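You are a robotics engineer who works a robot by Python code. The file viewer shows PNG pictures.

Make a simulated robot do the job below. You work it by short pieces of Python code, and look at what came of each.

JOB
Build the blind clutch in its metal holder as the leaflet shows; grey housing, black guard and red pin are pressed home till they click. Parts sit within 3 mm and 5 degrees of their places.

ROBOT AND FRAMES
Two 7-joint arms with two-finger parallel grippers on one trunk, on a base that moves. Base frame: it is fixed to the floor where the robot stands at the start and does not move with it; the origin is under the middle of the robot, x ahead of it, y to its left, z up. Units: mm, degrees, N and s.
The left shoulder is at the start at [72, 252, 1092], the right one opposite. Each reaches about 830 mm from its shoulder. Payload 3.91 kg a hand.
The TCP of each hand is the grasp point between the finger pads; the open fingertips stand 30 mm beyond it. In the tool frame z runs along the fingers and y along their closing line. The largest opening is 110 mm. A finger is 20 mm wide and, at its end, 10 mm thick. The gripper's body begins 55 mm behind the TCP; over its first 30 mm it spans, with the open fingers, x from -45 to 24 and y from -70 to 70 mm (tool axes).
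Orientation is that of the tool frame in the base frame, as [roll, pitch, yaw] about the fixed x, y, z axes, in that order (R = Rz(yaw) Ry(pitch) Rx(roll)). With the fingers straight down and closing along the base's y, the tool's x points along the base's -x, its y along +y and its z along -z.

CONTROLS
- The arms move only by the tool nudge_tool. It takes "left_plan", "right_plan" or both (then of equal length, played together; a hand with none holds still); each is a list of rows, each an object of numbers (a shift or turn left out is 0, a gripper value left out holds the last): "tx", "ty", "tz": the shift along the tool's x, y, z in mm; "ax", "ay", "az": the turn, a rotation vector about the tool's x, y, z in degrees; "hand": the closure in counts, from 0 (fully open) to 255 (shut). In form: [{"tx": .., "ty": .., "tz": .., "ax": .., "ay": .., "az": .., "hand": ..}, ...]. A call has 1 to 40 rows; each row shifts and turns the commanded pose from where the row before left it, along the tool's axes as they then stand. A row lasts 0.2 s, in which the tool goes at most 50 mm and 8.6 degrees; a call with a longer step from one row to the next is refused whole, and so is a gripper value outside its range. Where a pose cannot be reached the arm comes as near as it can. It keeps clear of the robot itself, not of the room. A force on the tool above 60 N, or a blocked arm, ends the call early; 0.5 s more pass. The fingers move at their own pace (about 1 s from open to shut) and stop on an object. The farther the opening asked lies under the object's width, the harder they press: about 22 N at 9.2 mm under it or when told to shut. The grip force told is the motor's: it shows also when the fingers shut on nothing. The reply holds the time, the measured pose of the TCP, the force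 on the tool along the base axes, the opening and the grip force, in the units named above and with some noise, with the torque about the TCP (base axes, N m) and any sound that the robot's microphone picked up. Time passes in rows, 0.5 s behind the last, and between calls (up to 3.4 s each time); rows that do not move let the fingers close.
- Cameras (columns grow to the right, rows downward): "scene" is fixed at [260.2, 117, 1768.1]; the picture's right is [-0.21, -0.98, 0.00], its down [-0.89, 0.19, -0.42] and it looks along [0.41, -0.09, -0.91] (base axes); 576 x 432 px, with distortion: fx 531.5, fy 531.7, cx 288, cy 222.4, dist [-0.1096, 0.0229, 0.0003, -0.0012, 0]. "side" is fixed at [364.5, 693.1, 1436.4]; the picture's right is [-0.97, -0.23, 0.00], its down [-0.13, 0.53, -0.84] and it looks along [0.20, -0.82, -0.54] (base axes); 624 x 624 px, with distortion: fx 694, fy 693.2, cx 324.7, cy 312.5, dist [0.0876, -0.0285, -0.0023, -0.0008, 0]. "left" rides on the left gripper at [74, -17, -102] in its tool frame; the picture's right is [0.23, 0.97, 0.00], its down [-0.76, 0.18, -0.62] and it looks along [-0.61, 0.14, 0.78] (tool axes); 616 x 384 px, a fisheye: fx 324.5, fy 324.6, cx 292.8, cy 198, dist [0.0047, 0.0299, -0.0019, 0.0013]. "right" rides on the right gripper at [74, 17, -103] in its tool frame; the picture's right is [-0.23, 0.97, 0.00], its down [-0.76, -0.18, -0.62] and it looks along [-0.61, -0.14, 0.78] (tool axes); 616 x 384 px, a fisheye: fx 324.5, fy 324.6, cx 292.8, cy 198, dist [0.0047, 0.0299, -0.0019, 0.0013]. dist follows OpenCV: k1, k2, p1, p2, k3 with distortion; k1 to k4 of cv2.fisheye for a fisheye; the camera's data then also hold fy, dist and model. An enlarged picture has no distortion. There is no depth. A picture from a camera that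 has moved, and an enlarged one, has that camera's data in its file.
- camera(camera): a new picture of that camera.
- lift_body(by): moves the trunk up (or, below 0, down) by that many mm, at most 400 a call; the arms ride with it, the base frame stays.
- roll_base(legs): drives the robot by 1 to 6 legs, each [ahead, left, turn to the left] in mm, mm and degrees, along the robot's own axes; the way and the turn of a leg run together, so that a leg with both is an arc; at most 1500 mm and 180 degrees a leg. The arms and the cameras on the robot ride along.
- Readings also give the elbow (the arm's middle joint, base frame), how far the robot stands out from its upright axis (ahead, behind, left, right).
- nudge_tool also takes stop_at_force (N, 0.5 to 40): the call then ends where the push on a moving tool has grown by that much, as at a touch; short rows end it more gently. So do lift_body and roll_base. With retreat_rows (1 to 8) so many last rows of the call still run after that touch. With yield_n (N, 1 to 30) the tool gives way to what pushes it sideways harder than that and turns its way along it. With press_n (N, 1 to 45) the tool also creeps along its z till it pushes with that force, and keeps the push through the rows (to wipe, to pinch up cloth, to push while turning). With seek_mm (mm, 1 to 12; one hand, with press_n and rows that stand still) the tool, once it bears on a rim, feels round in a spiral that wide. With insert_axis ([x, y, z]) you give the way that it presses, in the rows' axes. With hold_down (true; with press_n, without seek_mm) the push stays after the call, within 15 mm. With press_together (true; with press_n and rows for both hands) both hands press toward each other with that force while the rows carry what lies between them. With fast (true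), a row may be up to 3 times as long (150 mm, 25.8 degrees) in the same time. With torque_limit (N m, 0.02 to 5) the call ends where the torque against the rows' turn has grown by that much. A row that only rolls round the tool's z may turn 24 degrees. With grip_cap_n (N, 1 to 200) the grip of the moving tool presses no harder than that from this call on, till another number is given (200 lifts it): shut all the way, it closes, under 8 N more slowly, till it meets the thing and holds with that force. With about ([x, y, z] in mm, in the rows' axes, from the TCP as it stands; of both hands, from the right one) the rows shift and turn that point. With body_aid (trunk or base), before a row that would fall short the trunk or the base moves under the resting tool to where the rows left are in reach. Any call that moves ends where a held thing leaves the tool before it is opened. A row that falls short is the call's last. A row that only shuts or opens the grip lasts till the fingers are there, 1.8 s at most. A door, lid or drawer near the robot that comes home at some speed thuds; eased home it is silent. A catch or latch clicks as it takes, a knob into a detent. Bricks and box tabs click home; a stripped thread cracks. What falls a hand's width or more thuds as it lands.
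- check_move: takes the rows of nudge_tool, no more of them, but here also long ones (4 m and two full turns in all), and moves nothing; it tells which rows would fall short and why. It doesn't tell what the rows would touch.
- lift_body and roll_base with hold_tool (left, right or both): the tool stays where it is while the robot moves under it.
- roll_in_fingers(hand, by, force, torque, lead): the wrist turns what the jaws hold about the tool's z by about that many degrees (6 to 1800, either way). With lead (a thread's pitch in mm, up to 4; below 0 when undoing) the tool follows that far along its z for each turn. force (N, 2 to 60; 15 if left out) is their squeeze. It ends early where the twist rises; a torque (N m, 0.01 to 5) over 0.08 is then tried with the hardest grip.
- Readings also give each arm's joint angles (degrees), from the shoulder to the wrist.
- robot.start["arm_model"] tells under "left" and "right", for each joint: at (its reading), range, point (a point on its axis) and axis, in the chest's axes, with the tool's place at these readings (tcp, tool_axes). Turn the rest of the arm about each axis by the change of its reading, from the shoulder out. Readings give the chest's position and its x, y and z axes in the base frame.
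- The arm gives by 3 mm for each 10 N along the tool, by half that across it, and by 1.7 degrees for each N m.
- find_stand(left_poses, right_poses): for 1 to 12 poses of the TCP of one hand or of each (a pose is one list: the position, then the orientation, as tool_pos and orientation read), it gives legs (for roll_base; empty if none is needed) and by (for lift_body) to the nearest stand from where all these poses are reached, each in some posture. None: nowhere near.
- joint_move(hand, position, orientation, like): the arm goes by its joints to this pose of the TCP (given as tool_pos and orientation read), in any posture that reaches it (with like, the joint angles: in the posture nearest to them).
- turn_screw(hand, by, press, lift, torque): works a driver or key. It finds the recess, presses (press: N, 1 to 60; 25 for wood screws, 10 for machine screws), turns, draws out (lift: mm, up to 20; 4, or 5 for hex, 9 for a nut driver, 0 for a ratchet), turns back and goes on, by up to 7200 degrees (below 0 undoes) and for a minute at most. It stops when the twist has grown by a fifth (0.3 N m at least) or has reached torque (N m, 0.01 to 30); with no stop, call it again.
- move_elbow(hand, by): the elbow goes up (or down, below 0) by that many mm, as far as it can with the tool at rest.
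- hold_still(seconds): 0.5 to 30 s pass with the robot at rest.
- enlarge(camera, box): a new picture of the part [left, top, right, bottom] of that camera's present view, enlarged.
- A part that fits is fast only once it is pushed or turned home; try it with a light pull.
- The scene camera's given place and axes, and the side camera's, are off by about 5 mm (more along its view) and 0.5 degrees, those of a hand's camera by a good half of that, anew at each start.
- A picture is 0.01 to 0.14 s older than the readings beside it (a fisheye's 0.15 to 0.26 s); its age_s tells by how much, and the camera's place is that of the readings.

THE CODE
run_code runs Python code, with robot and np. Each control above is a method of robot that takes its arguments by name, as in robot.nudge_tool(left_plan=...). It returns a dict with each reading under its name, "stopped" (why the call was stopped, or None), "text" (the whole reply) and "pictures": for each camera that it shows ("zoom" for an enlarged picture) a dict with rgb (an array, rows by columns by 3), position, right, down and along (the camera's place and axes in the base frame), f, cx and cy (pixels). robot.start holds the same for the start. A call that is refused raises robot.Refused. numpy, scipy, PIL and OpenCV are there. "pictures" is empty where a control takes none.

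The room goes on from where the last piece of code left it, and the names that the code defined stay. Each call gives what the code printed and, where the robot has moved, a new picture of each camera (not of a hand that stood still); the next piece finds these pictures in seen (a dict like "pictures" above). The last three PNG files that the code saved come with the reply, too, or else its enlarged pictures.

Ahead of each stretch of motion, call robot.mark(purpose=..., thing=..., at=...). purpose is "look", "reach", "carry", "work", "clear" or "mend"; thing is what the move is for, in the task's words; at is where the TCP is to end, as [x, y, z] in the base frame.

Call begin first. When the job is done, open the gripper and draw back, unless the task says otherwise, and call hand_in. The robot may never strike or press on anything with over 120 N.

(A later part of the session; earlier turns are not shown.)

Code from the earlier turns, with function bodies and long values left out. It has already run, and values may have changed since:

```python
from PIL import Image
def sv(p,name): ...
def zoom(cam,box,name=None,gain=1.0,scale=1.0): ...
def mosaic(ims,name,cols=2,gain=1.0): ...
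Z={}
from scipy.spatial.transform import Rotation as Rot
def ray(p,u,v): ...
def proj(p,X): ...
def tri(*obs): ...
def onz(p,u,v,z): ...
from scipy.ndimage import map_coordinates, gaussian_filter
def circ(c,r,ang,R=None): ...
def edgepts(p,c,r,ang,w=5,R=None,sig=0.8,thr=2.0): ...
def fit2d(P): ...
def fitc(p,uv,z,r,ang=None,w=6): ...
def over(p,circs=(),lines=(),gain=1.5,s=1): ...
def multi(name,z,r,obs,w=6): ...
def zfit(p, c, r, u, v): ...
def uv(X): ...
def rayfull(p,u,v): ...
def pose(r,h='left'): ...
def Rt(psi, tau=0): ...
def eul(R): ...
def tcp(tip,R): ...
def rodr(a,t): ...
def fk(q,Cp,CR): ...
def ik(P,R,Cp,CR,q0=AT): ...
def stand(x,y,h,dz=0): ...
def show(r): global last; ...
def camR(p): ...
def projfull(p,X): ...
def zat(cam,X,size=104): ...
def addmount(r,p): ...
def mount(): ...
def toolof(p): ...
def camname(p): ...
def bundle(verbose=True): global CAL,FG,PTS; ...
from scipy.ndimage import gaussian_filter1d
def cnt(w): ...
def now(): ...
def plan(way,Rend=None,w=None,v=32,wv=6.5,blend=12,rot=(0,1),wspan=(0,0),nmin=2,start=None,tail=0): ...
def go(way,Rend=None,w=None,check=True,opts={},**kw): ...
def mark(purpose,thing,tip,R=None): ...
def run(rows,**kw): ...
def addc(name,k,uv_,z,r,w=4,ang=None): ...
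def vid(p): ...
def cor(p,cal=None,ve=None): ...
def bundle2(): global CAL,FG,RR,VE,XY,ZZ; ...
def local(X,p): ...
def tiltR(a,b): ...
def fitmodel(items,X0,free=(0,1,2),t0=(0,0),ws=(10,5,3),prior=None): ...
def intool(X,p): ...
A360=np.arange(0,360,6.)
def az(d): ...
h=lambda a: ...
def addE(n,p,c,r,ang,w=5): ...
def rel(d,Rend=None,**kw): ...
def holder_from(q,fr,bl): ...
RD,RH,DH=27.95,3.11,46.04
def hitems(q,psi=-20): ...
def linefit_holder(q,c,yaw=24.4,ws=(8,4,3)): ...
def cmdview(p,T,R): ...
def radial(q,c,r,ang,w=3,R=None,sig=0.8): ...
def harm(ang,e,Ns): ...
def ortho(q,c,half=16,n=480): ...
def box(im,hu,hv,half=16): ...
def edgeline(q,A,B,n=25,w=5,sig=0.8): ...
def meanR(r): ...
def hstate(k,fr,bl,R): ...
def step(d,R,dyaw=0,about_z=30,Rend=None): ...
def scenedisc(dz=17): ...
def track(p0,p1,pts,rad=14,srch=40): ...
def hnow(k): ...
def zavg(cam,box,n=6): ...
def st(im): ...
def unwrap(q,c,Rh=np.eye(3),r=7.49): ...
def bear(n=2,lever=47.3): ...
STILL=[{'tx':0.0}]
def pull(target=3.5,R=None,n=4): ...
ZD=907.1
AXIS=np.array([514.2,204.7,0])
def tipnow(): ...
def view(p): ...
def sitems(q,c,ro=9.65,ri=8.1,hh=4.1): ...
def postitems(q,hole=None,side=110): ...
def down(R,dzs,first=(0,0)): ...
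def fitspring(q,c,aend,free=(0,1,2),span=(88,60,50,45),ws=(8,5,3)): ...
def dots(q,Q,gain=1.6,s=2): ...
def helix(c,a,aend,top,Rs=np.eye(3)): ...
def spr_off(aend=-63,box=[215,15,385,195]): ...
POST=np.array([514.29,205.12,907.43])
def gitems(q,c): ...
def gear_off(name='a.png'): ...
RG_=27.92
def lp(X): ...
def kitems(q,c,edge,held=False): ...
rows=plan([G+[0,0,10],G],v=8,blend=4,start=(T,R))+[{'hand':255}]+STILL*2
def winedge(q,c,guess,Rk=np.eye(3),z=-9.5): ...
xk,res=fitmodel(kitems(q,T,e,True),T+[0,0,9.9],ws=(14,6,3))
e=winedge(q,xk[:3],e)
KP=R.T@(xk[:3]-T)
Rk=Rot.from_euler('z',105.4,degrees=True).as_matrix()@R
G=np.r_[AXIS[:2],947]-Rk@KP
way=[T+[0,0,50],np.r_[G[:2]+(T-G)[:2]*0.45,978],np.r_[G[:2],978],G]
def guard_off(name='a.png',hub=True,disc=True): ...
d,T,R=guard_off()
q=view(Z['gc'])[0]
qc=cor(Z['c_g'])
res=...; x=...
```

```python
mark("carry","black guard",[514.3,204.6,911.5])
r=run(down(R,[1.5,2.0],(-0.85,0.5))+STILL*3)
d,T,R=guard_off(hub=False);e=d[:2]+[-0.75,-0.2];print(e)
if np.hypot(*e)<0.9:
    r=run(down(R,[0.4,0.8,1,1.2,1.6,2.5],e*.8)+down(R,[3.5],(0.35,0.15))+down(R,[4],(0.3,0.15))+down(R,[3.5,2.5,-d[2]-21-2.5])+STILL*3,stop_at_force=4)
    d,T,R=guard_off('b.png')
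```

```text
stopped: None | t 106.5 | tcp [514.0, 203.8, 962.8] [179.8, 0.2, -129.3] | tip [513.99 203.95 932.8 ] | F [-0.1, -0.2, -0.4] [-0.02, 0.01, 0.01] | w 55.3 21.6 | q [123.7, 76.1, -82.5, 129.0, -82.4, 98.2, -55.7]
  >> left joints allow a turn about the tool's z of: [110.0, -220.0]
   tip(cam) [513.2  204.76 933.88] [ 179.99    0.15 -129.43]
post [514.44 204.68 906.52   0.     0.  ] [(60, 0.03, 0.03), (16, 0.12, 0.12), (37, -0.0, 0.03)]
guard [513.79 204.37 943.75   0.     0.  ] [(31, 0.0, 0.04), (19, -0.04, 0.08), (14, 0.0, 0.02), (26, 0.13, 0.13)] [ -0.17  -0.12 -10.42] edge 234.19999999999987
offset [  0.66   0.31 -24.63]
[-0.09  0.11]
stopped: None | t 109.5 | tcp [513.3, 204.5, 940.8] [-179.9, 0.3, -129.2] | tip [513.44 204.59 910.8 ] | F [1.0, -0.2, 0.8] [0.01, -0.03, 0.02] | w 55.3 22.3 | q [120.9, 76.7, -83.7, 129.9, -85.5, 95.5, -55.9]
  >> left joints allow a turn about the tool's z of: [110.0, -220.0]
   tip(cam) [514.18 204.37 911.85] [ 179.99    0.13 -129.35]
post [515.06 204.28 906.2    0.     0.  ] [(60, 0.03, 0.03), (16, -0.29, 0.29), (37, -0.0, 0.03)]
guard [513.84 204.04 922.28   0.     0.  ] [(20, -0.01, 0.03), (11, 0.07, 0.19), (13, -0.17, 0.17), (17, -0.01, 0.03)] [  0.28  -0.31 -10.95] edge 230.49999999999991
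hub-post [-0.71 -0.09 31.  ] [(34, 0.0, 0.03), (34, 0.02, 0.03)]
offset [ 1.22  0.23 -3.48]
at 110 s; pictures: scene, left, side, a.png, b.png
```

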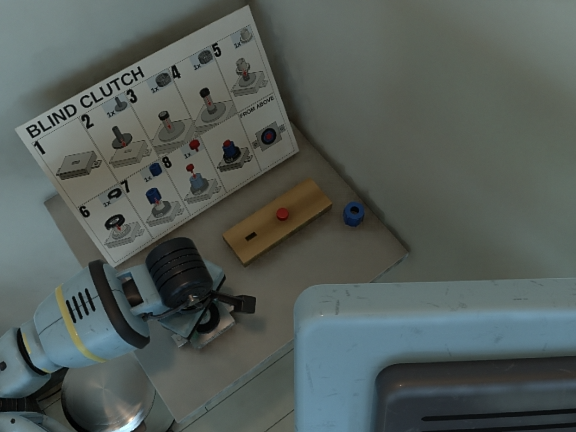

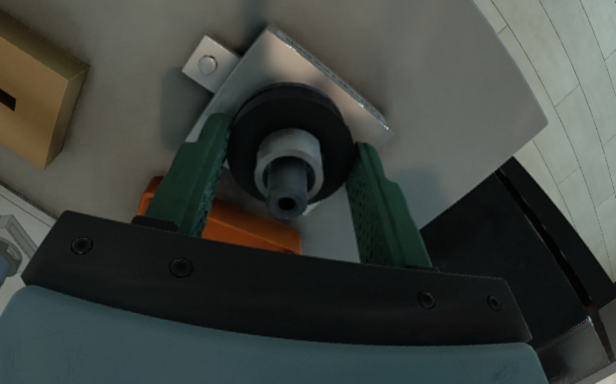

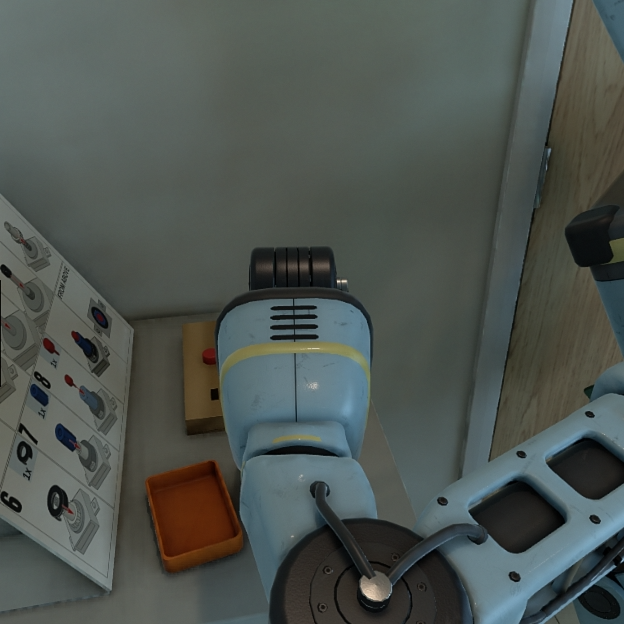

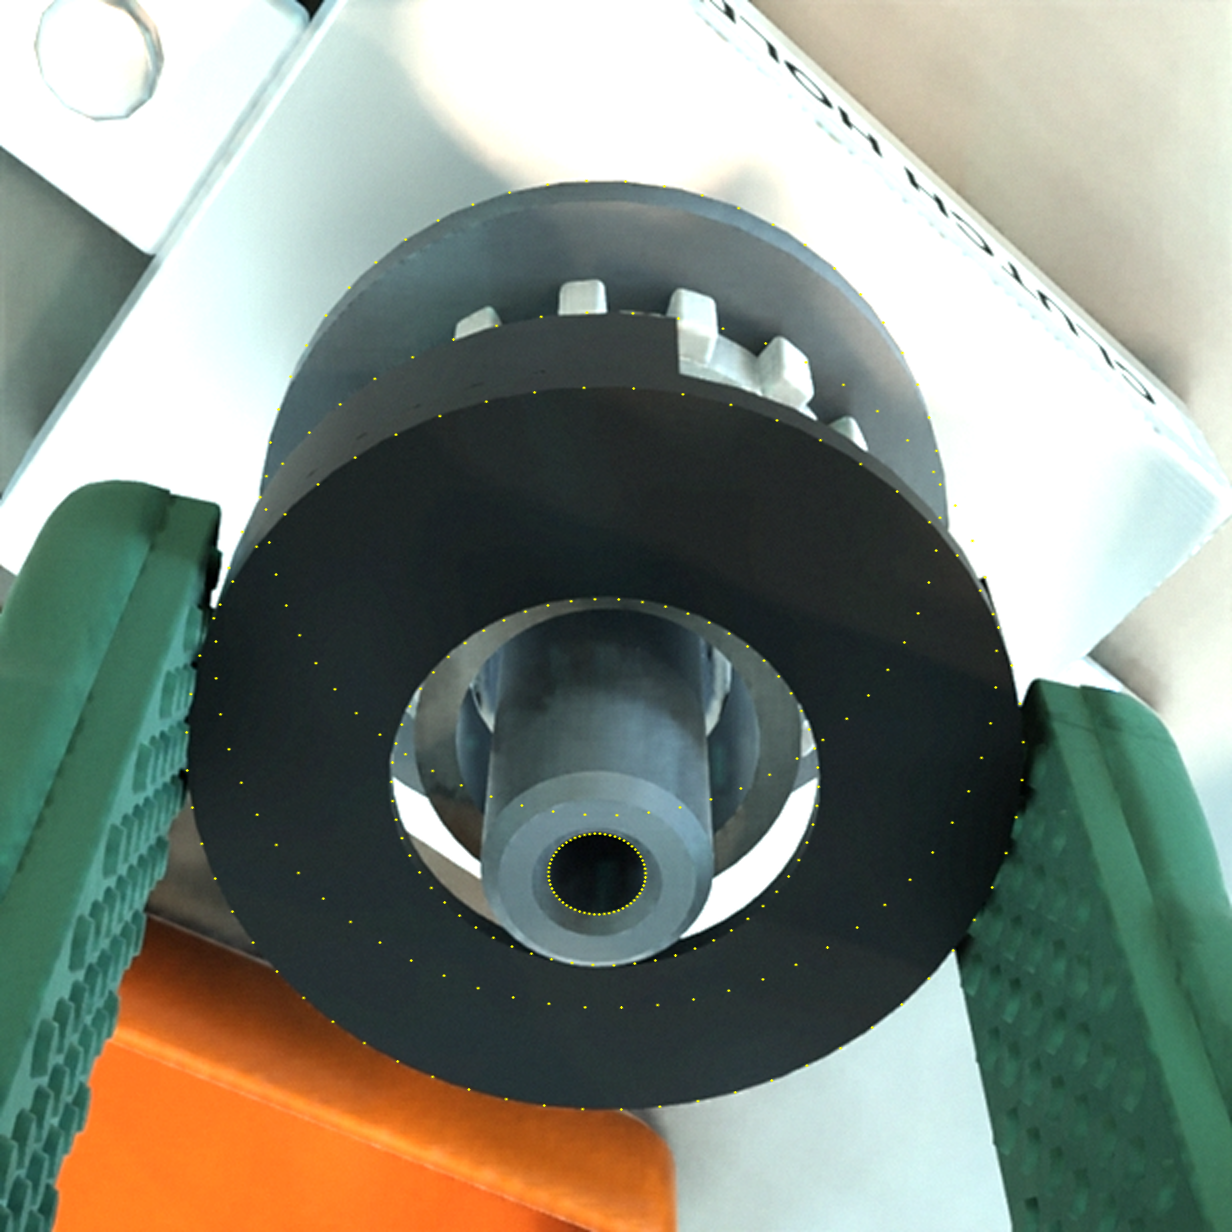

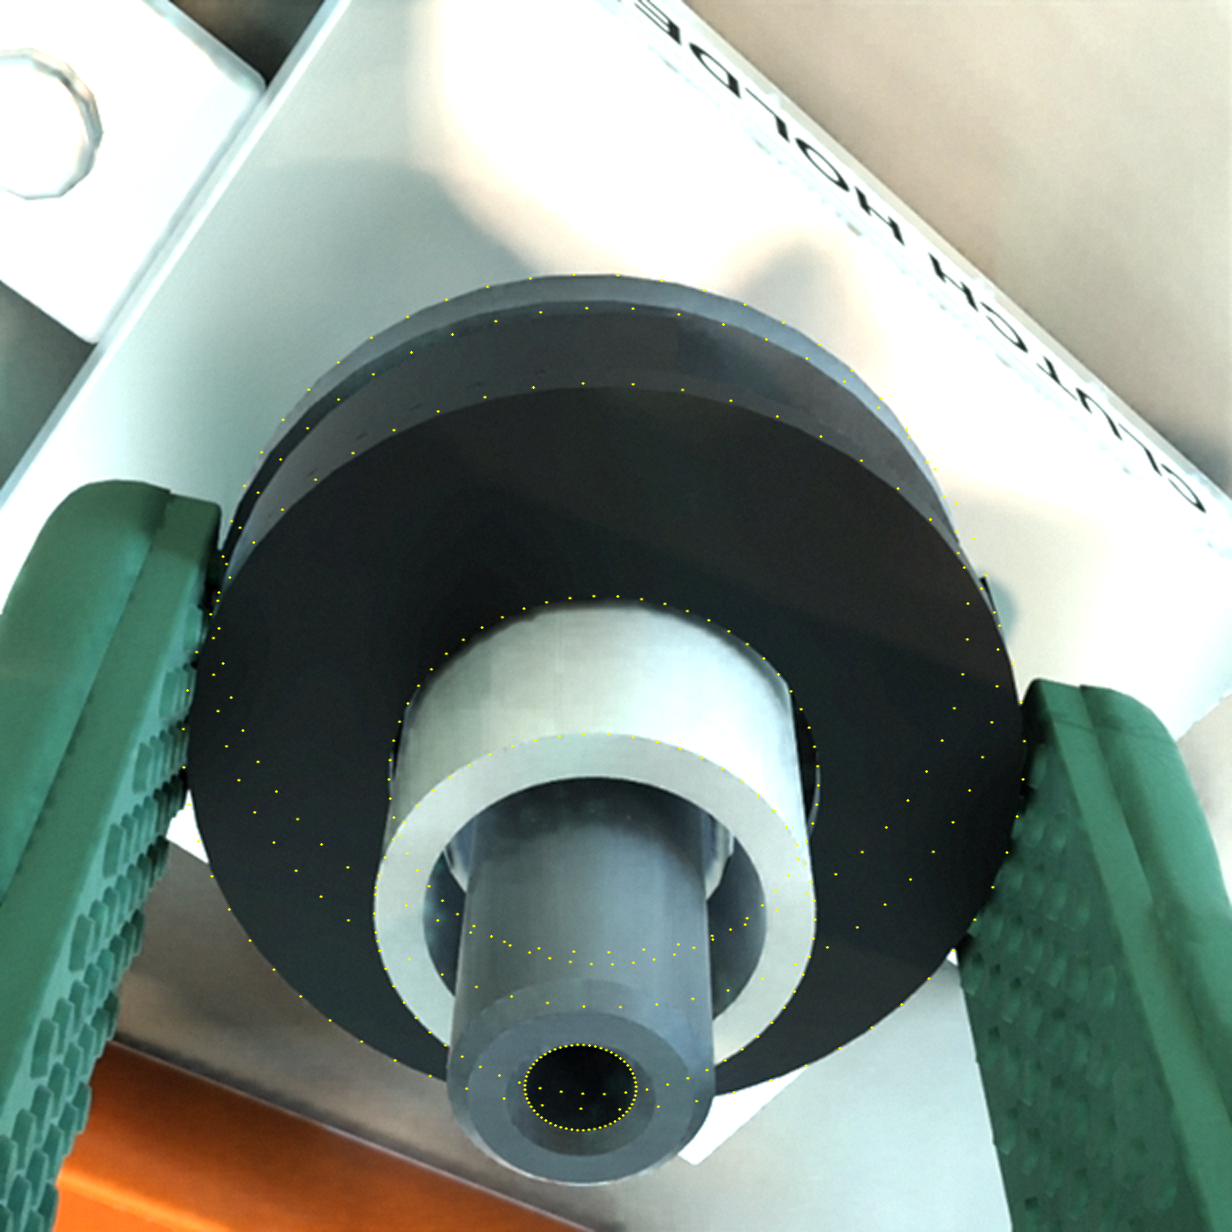

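```python
KP=np.array([-0.2,-0.12,-10.4]);d=np.array([515.06,204.28,906.2+12.6])-(T+R@KP);print(d)
def scene_guard(dz):
    qc=cor(zat('scene',[514,205,925],96));x,res=fitmodel([(qc,0,RG_,np.arange(150,290,2.))],POST+[0,0,12.6+dz],free=(0,1),ws=(4,2));print('scene: guard-post',x[:3]-POST,res)
    Image.fromarray(over(qc,[(POST+[0,0,12.6],RG_)],gain=2.2,s=2)).save('b.png')
mark("work","black guard",[514.4,204.5,909])
r=run([step([d[0],d[1],-0.3],R),step([0,0,-0.7],R)]+STILL*3)
def guard_off2(name='a.png'):
    q,T,R=view(zavg('left',[205,55,380,230],2));a0=az(np.r_[AXIS[:2],ZD]-q['position'])
    xp,res=fitmodel([(q,DH,RH,A360),(q,-5,RD,a0+180+np.arange(-55,56,3.))],np.r_[AXIS[:2],ZD],ws=(12,6,3));print('post',xp,res)
    c=T+R@KP;Image.fromarray(over(q,[(xp[:3]-[0,0,5],RD),(xp[:3]+[0,0,DH],RH),(c,RG_)],s=2,gain=2.5)).save(name)
    xh,res=fitmodel([(q,0,13.49,a0+np.r_[np.arange(-95,-45,3.),np.arange(45,96,3.)]),(q,0,10.48,a0+np.arange(60,301,4.))],xp[:3]+[-.5,0,31],free=(0,1),ws=(6,4,3));print('hub-post',xh[:3]-xp[:3],res)
    d=xp[:3]+[0,0,12.6]-c;print('offset',d);return d,T,R
d,T,R=guard_off2()
if np.hypot(*d[:2])<0.7:
    r=run([step([d[0]*.7,d[1]*.7,-0.6],R),step([0,0,-0.8],R)])
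    r=run(STILL*8,press_n=14)
    d,T,R=guard_off2();scene_guard(0)
```

```text
[ 1.06 -0.25 -2.93]
stopped: None | t 110.6 | tcp [514.7, 205.4, 941.8] [-180.0, 0.2, -129.4] | tip [514.77 205.48 911.8 ] | F [-0.2, 0.1, 0.0] [-0.02, 0.02, -0.02] | w 55.3 21.9 | q [120.9, 76.6, -83.7, 129.6, -85.5, 95.5, -56.0]
  >> left joints allow a turn about the tool's z of: [110.0, -220.0]
   tip(cam) [514.22 205.52 912.11] [ 179.98    0.1  -129.36]
post [514.84 205.52 906.94   0.     0.  ] [(60, 0.03, 0.03), (37, -0.0, 0.03)]
hub-post [-0.77 -0.2  31.  ] [(34, 0.03, 0.03), (60, 0.03, 0.03)]
offset [ 0.15 -0.04 -2.82]
stopped: None | t 111.2 | tcp [514.8, 203.5, 939.6] [-180.0, 0.2, -129.4] | tip [514.87 203.58 909.6 ] | F [0.3, 0.3, 0.2] [0.02, 0.01, 0.02] | w 55.3 22.1 | q [120.7, 76.6, -83.8, 129.6, -85.7, 95.3, -56.0]
  >> left joints allow a turn about the tool's z of: [110.0, -220.0]
   tip(cam) [513.65 205.07 909.89] [ 179.83    0.13 -129.41]
stopped: None | t 113.1 | tcp [515.0, 205.4, 939.1] [-180.0, 0.3, -129.4] | tip [515.1  205.52 909.1 ] | F [0.5, 1.0, 11.6] [0.07, 0.1, -0.07] | w 55.3 22.0 | q [120.3, 76.5, -83.7, 129.5, -86.0, 95.2, -56.1]
  >> left joints allow a turn about the tool's z of: [110.0, -220.0]
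  >> heard: snap
   tip(cam) [515.23 205.23 909.52] [ 179.84    0.23 -129.41]
post [515.45 205.46 906.85   0.     0.  ] [(60, 0.03, 0.03), (37, 0.0, 0.03)]
hub-post [-0.78 -0.21 31.  ] [(34, 0.04, 0.04), (61, 0.03, 0.03)]
offset [ 0.09  0.05 -0.26]
scene: guard-post [-0.03  0.01 12.6 ] [(67, -0.0, 0.06)]
at 113 s; pictures: scene, side, a.png, b.png
```

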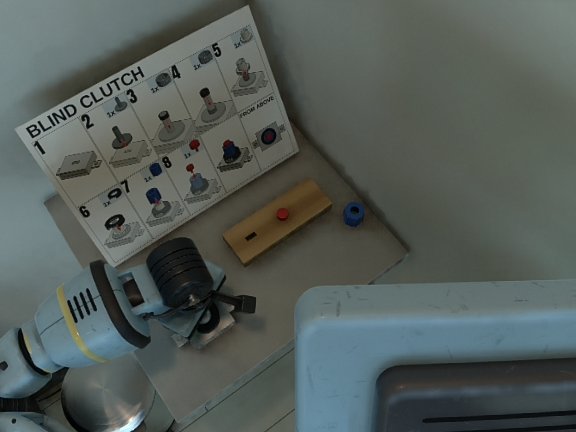

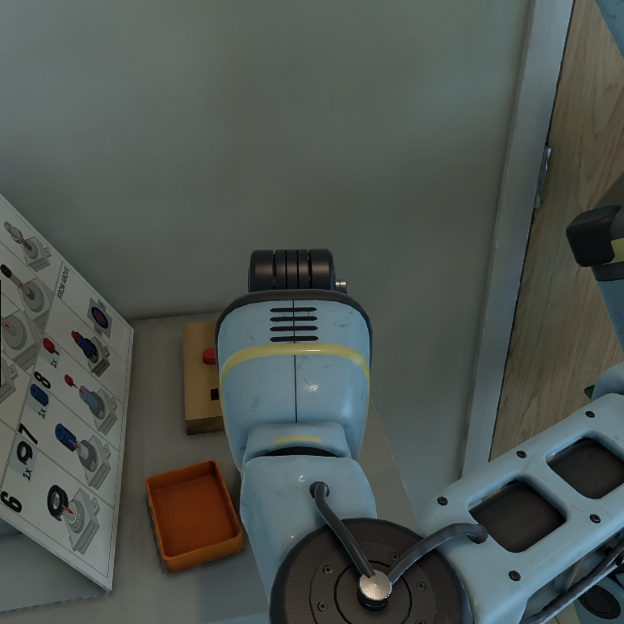

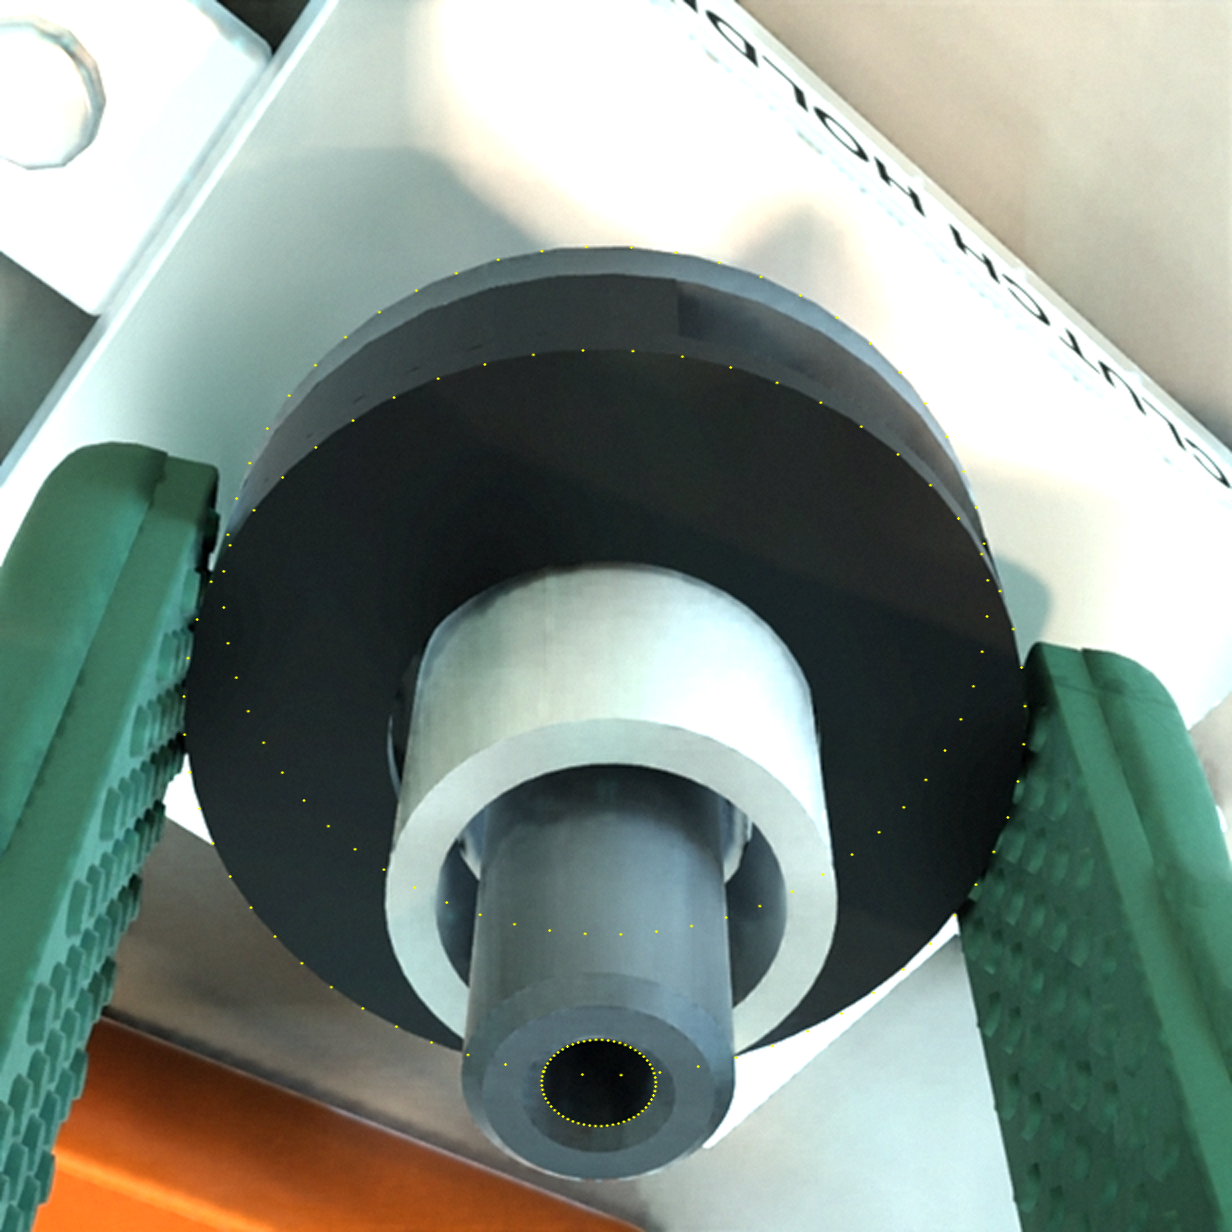

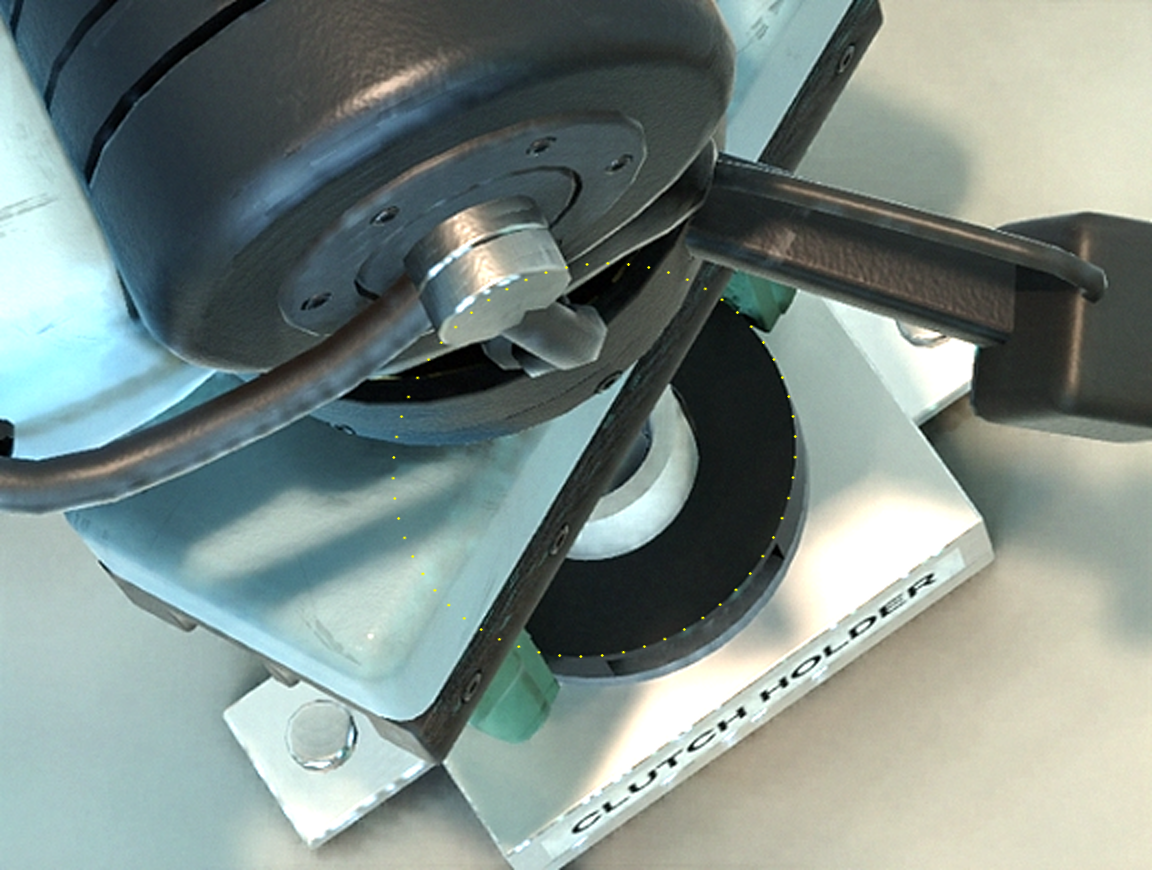

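```python
def pull(first,target=3.5,n=3):
    R=meanR(last);dz=first
    for i in range(n):
        r=run([step([0,0,dz/2],R)]*2+STILL*3);F=r['left_ft_force'][2]
        if F<-target+1.0: return True
        dz=float(np.clip((F+target)*0.33,0.6,4))
    return False
mark("work","black guard",[514.4,204.5,910])
print(pull(4.8))
qb=Z['blue_close'];cb=np.array([651.75,-94.35,912.88])
for a in [(352,885-616),(384,903-616),(462,1022-616),(468,1048-616),(193,858-616),(222,858-616)]:
    e=zfit(qb,cb,19.6,*a)-cb;print(round(az(e),1),round(e[2],1))
qc=cor(Z['c_gear']);cB=np.r_[XY['b'],ZZ['b']]
def ribs(c,a0,Rb=np.eye(3)):
    L=[]
    for k in range(6):
        a=np.radians(a0+60*k);e=np.array([np.cos(a),np.sin(a),0]);t=np.array([-e[1],e[0],0])
        L.append([np.array(c)+Rb@(19.6*e+s*2.2*t+[0,0,z]) for s,z in [(-1,-2.5),(1,-2.5),(1,-32),(-1,-32),(-1,-2.5)]])
    return L
mosaic([over(qb,[(cb,17.47),(cb-[0,0,33.2],17.47)],ribs(cb,108),gain=2),over(qc,[(cB,17.47),(cB-[0,0,33.2],17.47)],ribs(cB,108),gain=2)],'a.png')
```

```text
stopped: None | t 114.2 | tcp [515.0, 205.3, 939.1] [179.9, 0.2, -129.4] | tip [515.03 205.41 909.1 ] | F [-1.8, 1.0, 5.5] [0.02, 0.04, 0.01] | w 55.3 21.7 | q [120.2, 76.5, -83.6, 129.4, -85.8, 95.3, -56.1]
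  >> left joints allow a turn about the tool's z of: [110.0, -220.0]
   tip(cam) [514.87 205.28 908.1 ] [ 179.92    0.16 -129.41]
stopped: None | t 115.3 | tcp [515.0, 205.4, 939.1] [-180.0, 0.2, -129.4] | tip [515.07 205.48 909.1 ] | F [0.1, 0.0, -6.9] [0.02, 0.01, 0.02] | w 55.3 22.1 | q [120.2, 76.6, -83.5, 129.6, -85.8, 95.3, -56.0]
  >> left joints allow a turn about the tool's z of: [110.0, -220.0]
   tip(cam) [514.88 205.26 908.15] [ 179.96    0.12 -129.41]
True
125.3 -0.5
115.4 -1.4
70.2 -0.1
59.8 -0.2
169.2 3.9
159.3 4.0
at 115 s; pictures: scene, side, a.png
```

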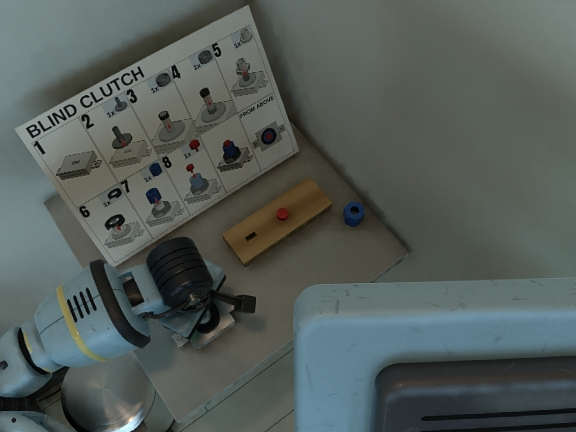

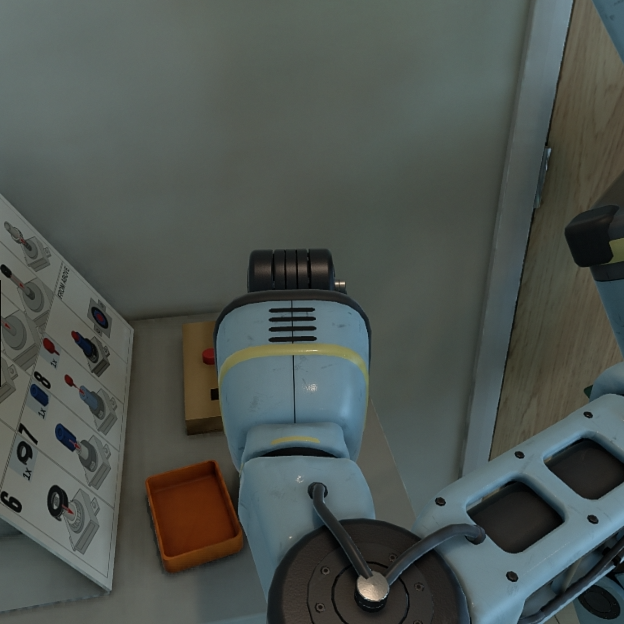

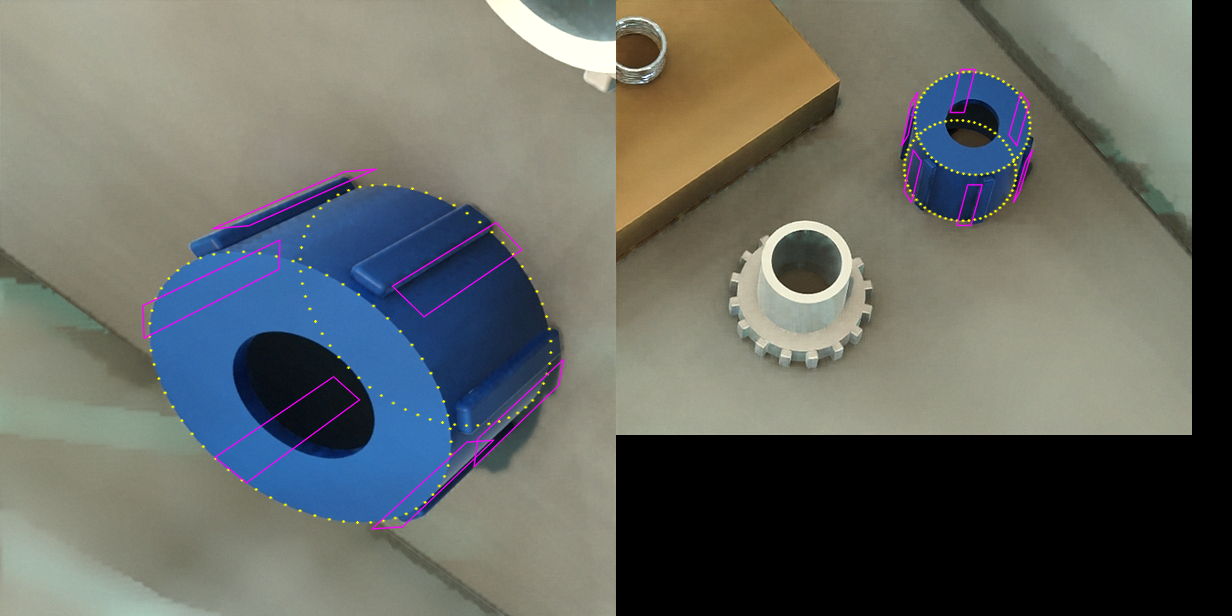

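```python
Cp=np.array(last['chest position']);CR=np.array(last['chest axes']).T;print(Cp,last['trunk travel left (down, up)'])
T,R=tipnow()
for tau in (18,20):
    for n,psi,tips in [('pick',-57,[[654,-96,925],[654,-96,891]])]+[('place',a,[[517,205,978],[517,205,931]]) for a in (-65.6,-5.6,54.4)]:
        Rb=Rt(psi,tau);rows=[step([0,0,90],R),step(np.array(tips[0])-T-[0,0,90],R,Rend=Rb),step(np.array(tips[1])-tips[0],Rb)]
        print(tau,n,psi,[ (ik(tcp(t,Rb),Rb,Cp,CR,np.array(last['left_joint angles']))[0].round(0).tolist()) for t in tips],robot.check_move(left_plan=rows)['text'])
mosaic([over(qb,[],ribs(cb,123),gain=2),over(qc,[],ribs(cB,123),gain=2)],'a.png')
```

```text
[  87.4   -4.2 1105.6] [-360.0, 154.0]
18 pick -57 [[130.0, 30.0, -98.0, 88.0, -88.0, 71.0, -159.0], [130.0, 29.0, -103.0, 88.0, -88.0, 65.0, -158.0]] every row is in reach
18 place -65.6 [[62.0, 62.0, 2.0, 133.0, -86.0, 115.0, -172.0], [52.0, 73.0, -3.0, 137.0, -90.0, 99.0, -172.0]] left hand would fall short: row 2, 3 (row 2: joint 7 at its end (1 is at the shoulder); short by 1.0 mm and 6.0 degrees; another posture of the arm reaches the last pose; with body_aid the robot looks for a place from which the rows are in reach)
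18 place -5.6 [[146.0, 81.0, -97.0, 140.0, -90.0, 94.0, -107.0], [132.0, 83.0, -92.0, 143.0, -98.0, 90.0, -106.0]] every row is in reach
18 place 54.4 [[154.0, 66.0, -109.0, 133.0, -84.0, 104.0, -42.0], [150.0, 66.0, -115.0, 135.0, -91.0, 98.0, -40.0]] every row is in reach
20 pick -57 [[130.0, 31.0, -98.0, 89.0, -89.0, 68.0, -158.0], [130.0, 30.0, -104.0, 90.0, -89.0, 62.0, -157.0]] every row is in reach
20 place -65.6 [[60.0, 61.0, 5.0, 134.0, -86.0, 115.0, -172.0], [48.0, 74.0, -0.0, 138.0, -90.0, 95.0, -172.0]] left hand would fall short: row 2, 3 (row 2: joint 7 at its end (1 is at the shoulder); short by 1.0 mm and 7.0 degrees; another posture of the arm reaches the last pose; with body_aid the robot looks for a place from which the rows are in reach)
20 place -5.6 [[146.0, 82.0, -96.0, 142.0, -91.0, 94.0, -106.0], [141.0, 83.0, -102.0, 144.0, -100.0, 88.0, -105.0]] every row is in reach
20 place 54.4 [[155.0, 65.0, -110.0, 134.0, -85.0, 104.0, -41.0], [151.0, 65.0, -116.0, 136.0, -92.0, 99.0, -38.0]] every row is in reach
at 115 s; pictures: scene, side, a.png
```

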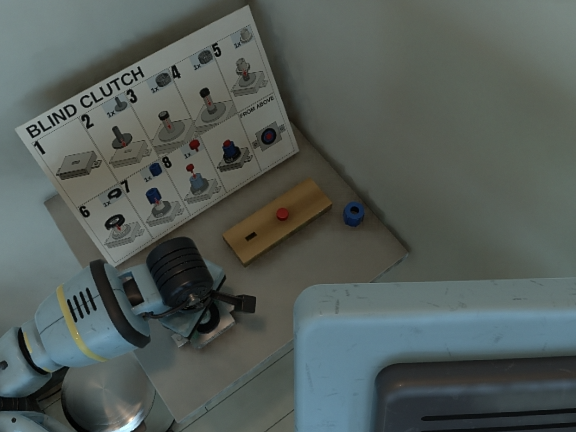

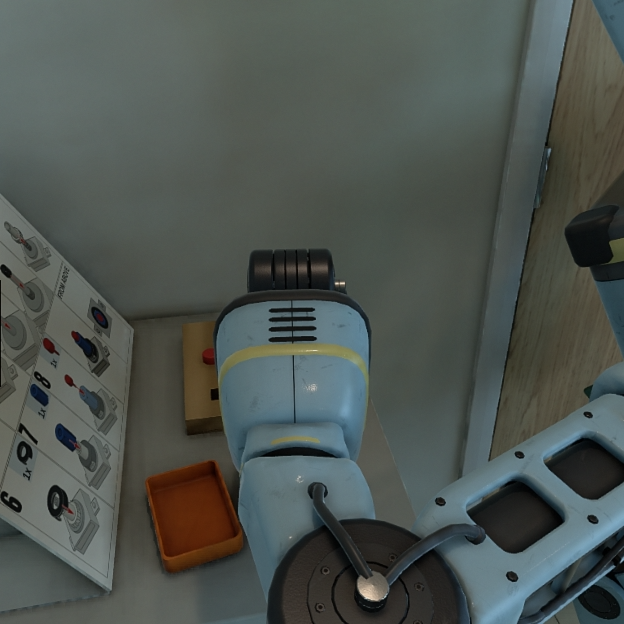

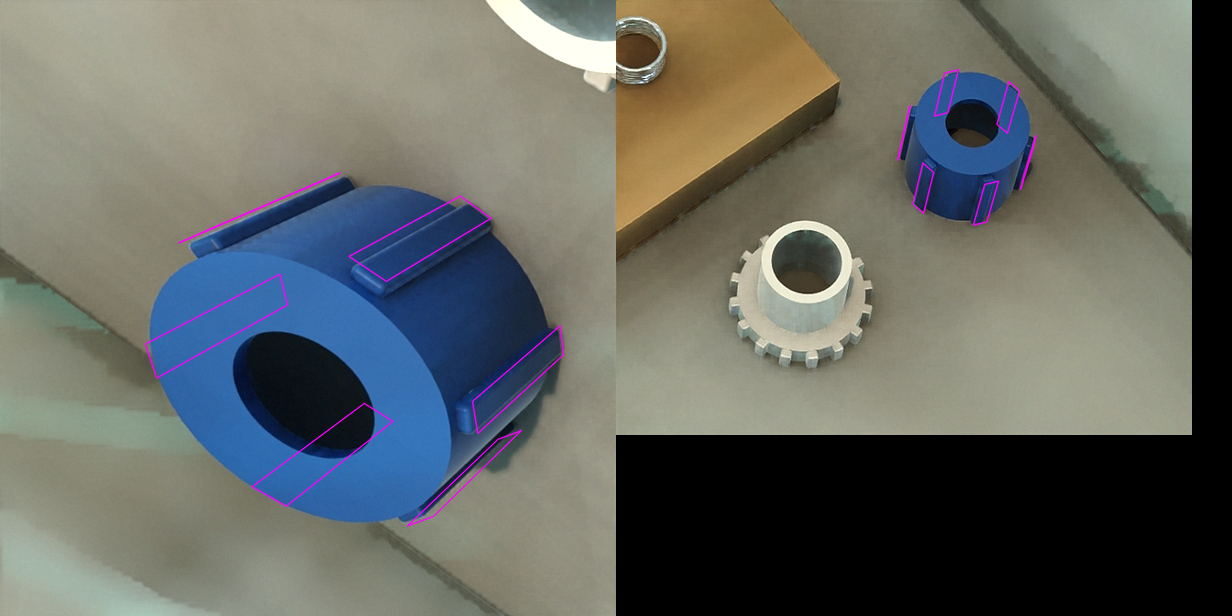

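```python
T,R=tipnow()
mark("clear","black guard",T+[0,0,55])
r=run([{'hand':cnt(66)}])
T,R=tipnow();PB,TB=-58.5,18.5;Rb=Rt(PB,TB);fw=np.array([np.cos(np.radians(PB)),np.sin(np.radians(PB)),0])
G=cB+[0,0,13]
mark("reach","blue drum",G,Rb)
r=go([T+[0,0,66],np.r_[G[:2]-30*fw[:2],958],G],Rb,w=48,wspan=(0.25,1),start=(T,R),v=34,wv=8.3,blend=14,tail=4,rot=(0.05,0.85))
Z['ba']=zoom('left',[205,25,375,195],'a.png',gain=2,scale=2)
Z['s_set']=zat('side',[514,205,925]);Z['c_set']=zat('scene',[514,205,925],96);mosaic([Z['s_set']['rgb'],Z['c_set']['rgb']],'b.png',gain=1.9)
```

```text
stopped: None | t 116.3 | tcp [514.0, 203.7, 939.1] [180.0, 0.3, -129.3] | tip [514.1  203.82 909.1 ] | F [0.2, 0.4, 0.4] [0.05, -0.01, 0.03] | w 66.1 0.0 | q [120.2, 76.7, -83.4, 129.8, -85.9, 95.3, -55.9]
  >> left joints allow a turn about the tool's z of: [110.0, -220.0]
  >> heard: pop
   tip(cam) [514.74 204.71 910.49] [ 179.97    0.24 -129.31]
check: 26 rows; every row is in reach
stopped: None | t 121.6 | tcp [647.6, -84.8, 957.3] [-179.6, 18.3, 121.5] | tip [652.34 -92.94 928.82] | F [-0.7, 0.4, -0.4] [0.04, -0.01, 0.0] | w 48.0 0.1 | q [118.8, 30.5, -81.2, 88.2, -97.1, 80.7, -160.8]
  >> left joints allow a turn about the tool's z of: [10.0, -350.0]
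   tip(cam) [652.44 -92.29 926.49] [-179.71   18.27  121.53]
at 122 s; pictures: scene, left, side, a.png, b.png
```

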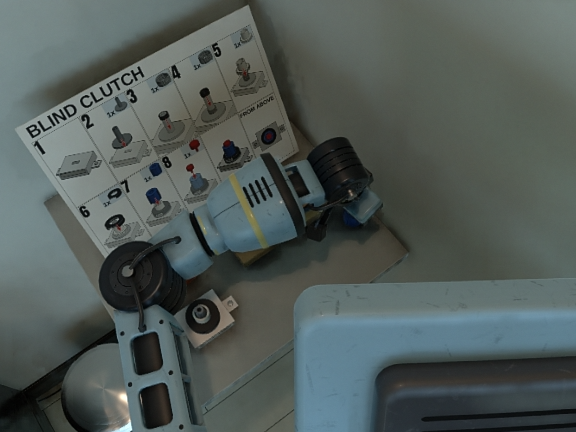

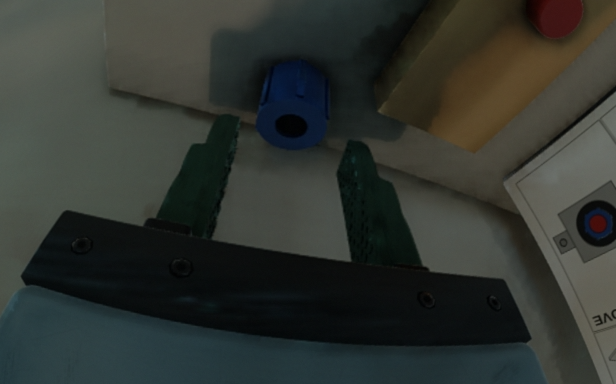

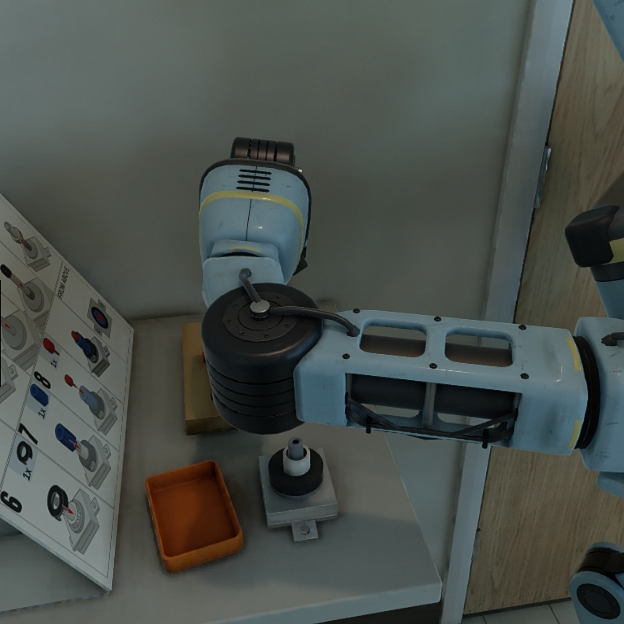

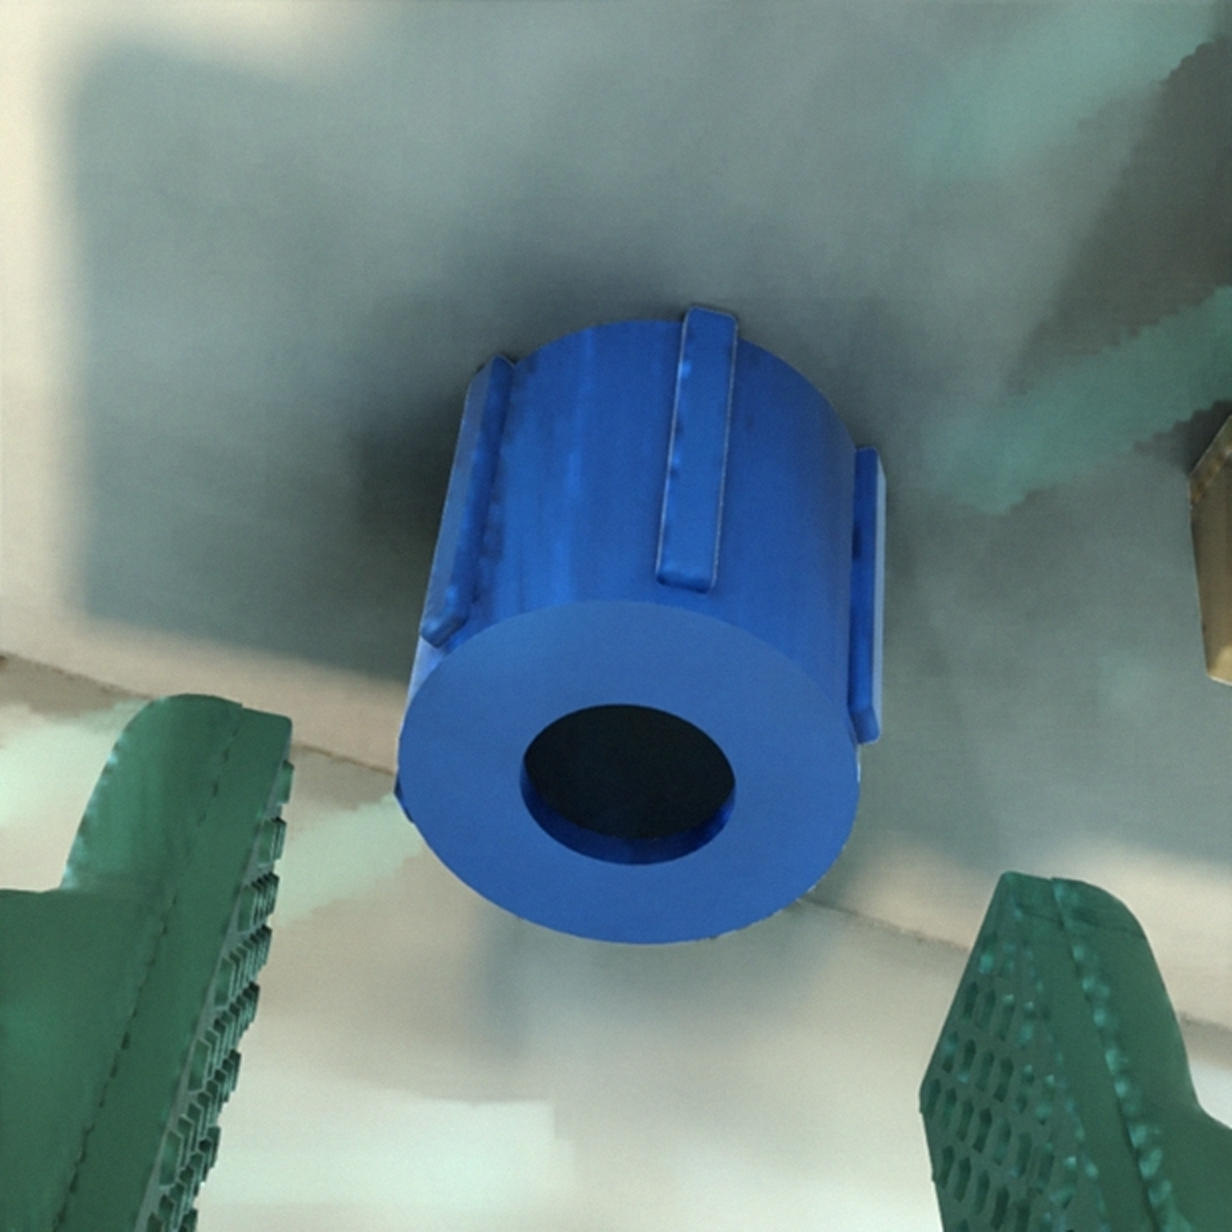

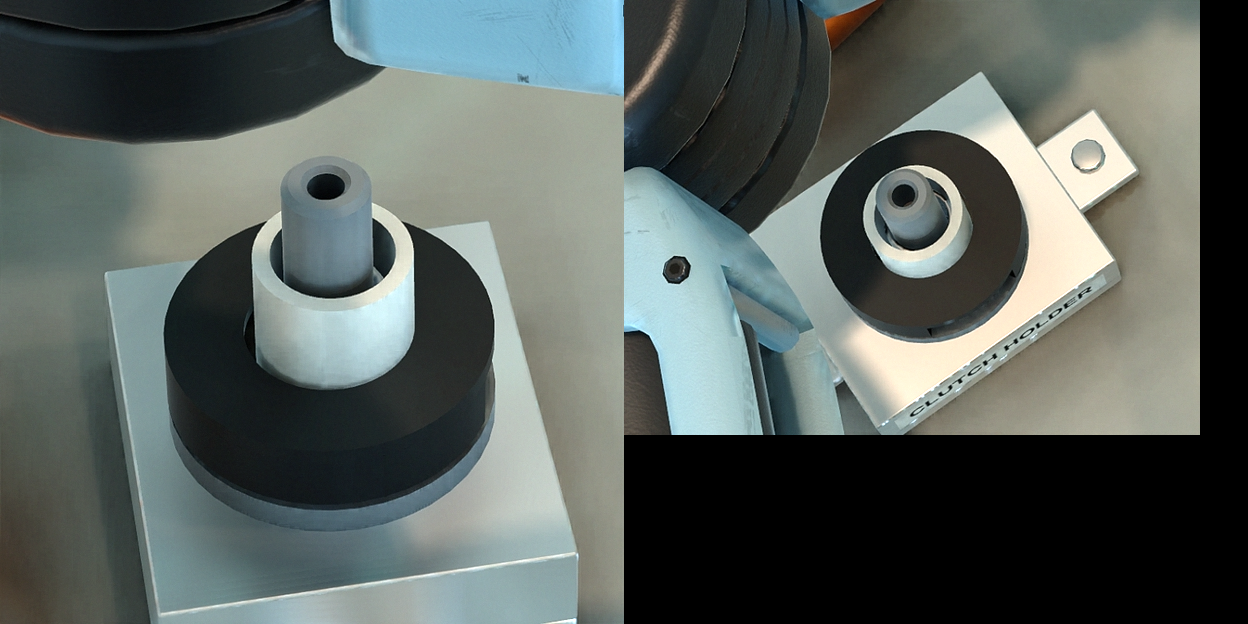

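```python
ps=zavg('side',[258,430,334,506],4);pc=zavg('scene',[172,292,236,340],4);qs,qc=cor(ps),cor(pc)
xh,res=fitmodel([(qc,DH,RH,A360),(qs,DH,RH,A360),(qc,-5,RD,np.arange(150,250,4.)),(qs,-5,RD,np.arange(30,170,4.))],POST,free=(0,1,2,3,4),ws=(5,3,2));print('housing',xh-np.r_[POST,0,0],res)
xk,res=fitmodel([(qc,0,RG_,np.arange(-60,100,3.)),(qs,0,RG_,np.r_[np.arange(-35,15,2.),np.arange(200,245,2.)])],POST+[0,0,12.6],free=(0,1,2),ws=(8,4,2));print('guard',xk[:3]-POST,res)
xw,res=fitmodel([(qc,0,10.48,np.arange(100,300,3.)),(qs,0,10.48,np.arange(0,220,3.))],POST+[-.7,0,31],free=(0,1,2),ws=(8,4,2));print('gear',xw[:3]-POST,res)
mosaic([over(qs,[],gain=3),over(qs,[(POST+[0,0,12.6],RG_),(POST,RD)],gain=3),over(qc,[],gain=3),over(qc,[(POST+[0,0,12.6],RG_),(POST,RD)],gain=3)],'a.png')
q,T,R=view(Z['ba'])
xb,res=fitmodel([(q,0,17.47,A360),(q,0,8.19,A360)],cB,ws=(16,8,4,3));print('blue',xb,res,T)
for a in [(686,306),(738,318),(656,575),(715,585)]:
    e=zfit(q,xb[:3],19.0,*h(a))-xb[:3];print(round(az(e),1),round(e[2],1))
print(zfit(q,xb[:3],17.47,*h((640,320)))-xb[:3])
```

```text
housing [ 0.02 -0.06 -0.06 -0.01 -0.12] [(60, 0.03, 0.06), (60, 0.03, 0.06), (25, -0.05, 0.05), (32, -0.01, 0.08)]
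guard [ 0.01 -0.13 13.83] [(54, 0.03, 0.03), (48, -0.0, 0.03)]
gear [-0.88 -0.3  30.93] [(62, -0.03, 0.05), (74, 0.02, 0.03)]
blue [652.82 -94.85 912.68   0.     0.  ] [(57, -0.0, 0.04), (58, 0.02, 0.04)] [652.39 -92.62 927.65]
127.9 -32.8
115.5 -32.9
127.8 -1.0
115.2 -1.4
[-13.21  11.43 -33.02]
at 122 s; pictures: a.png
```

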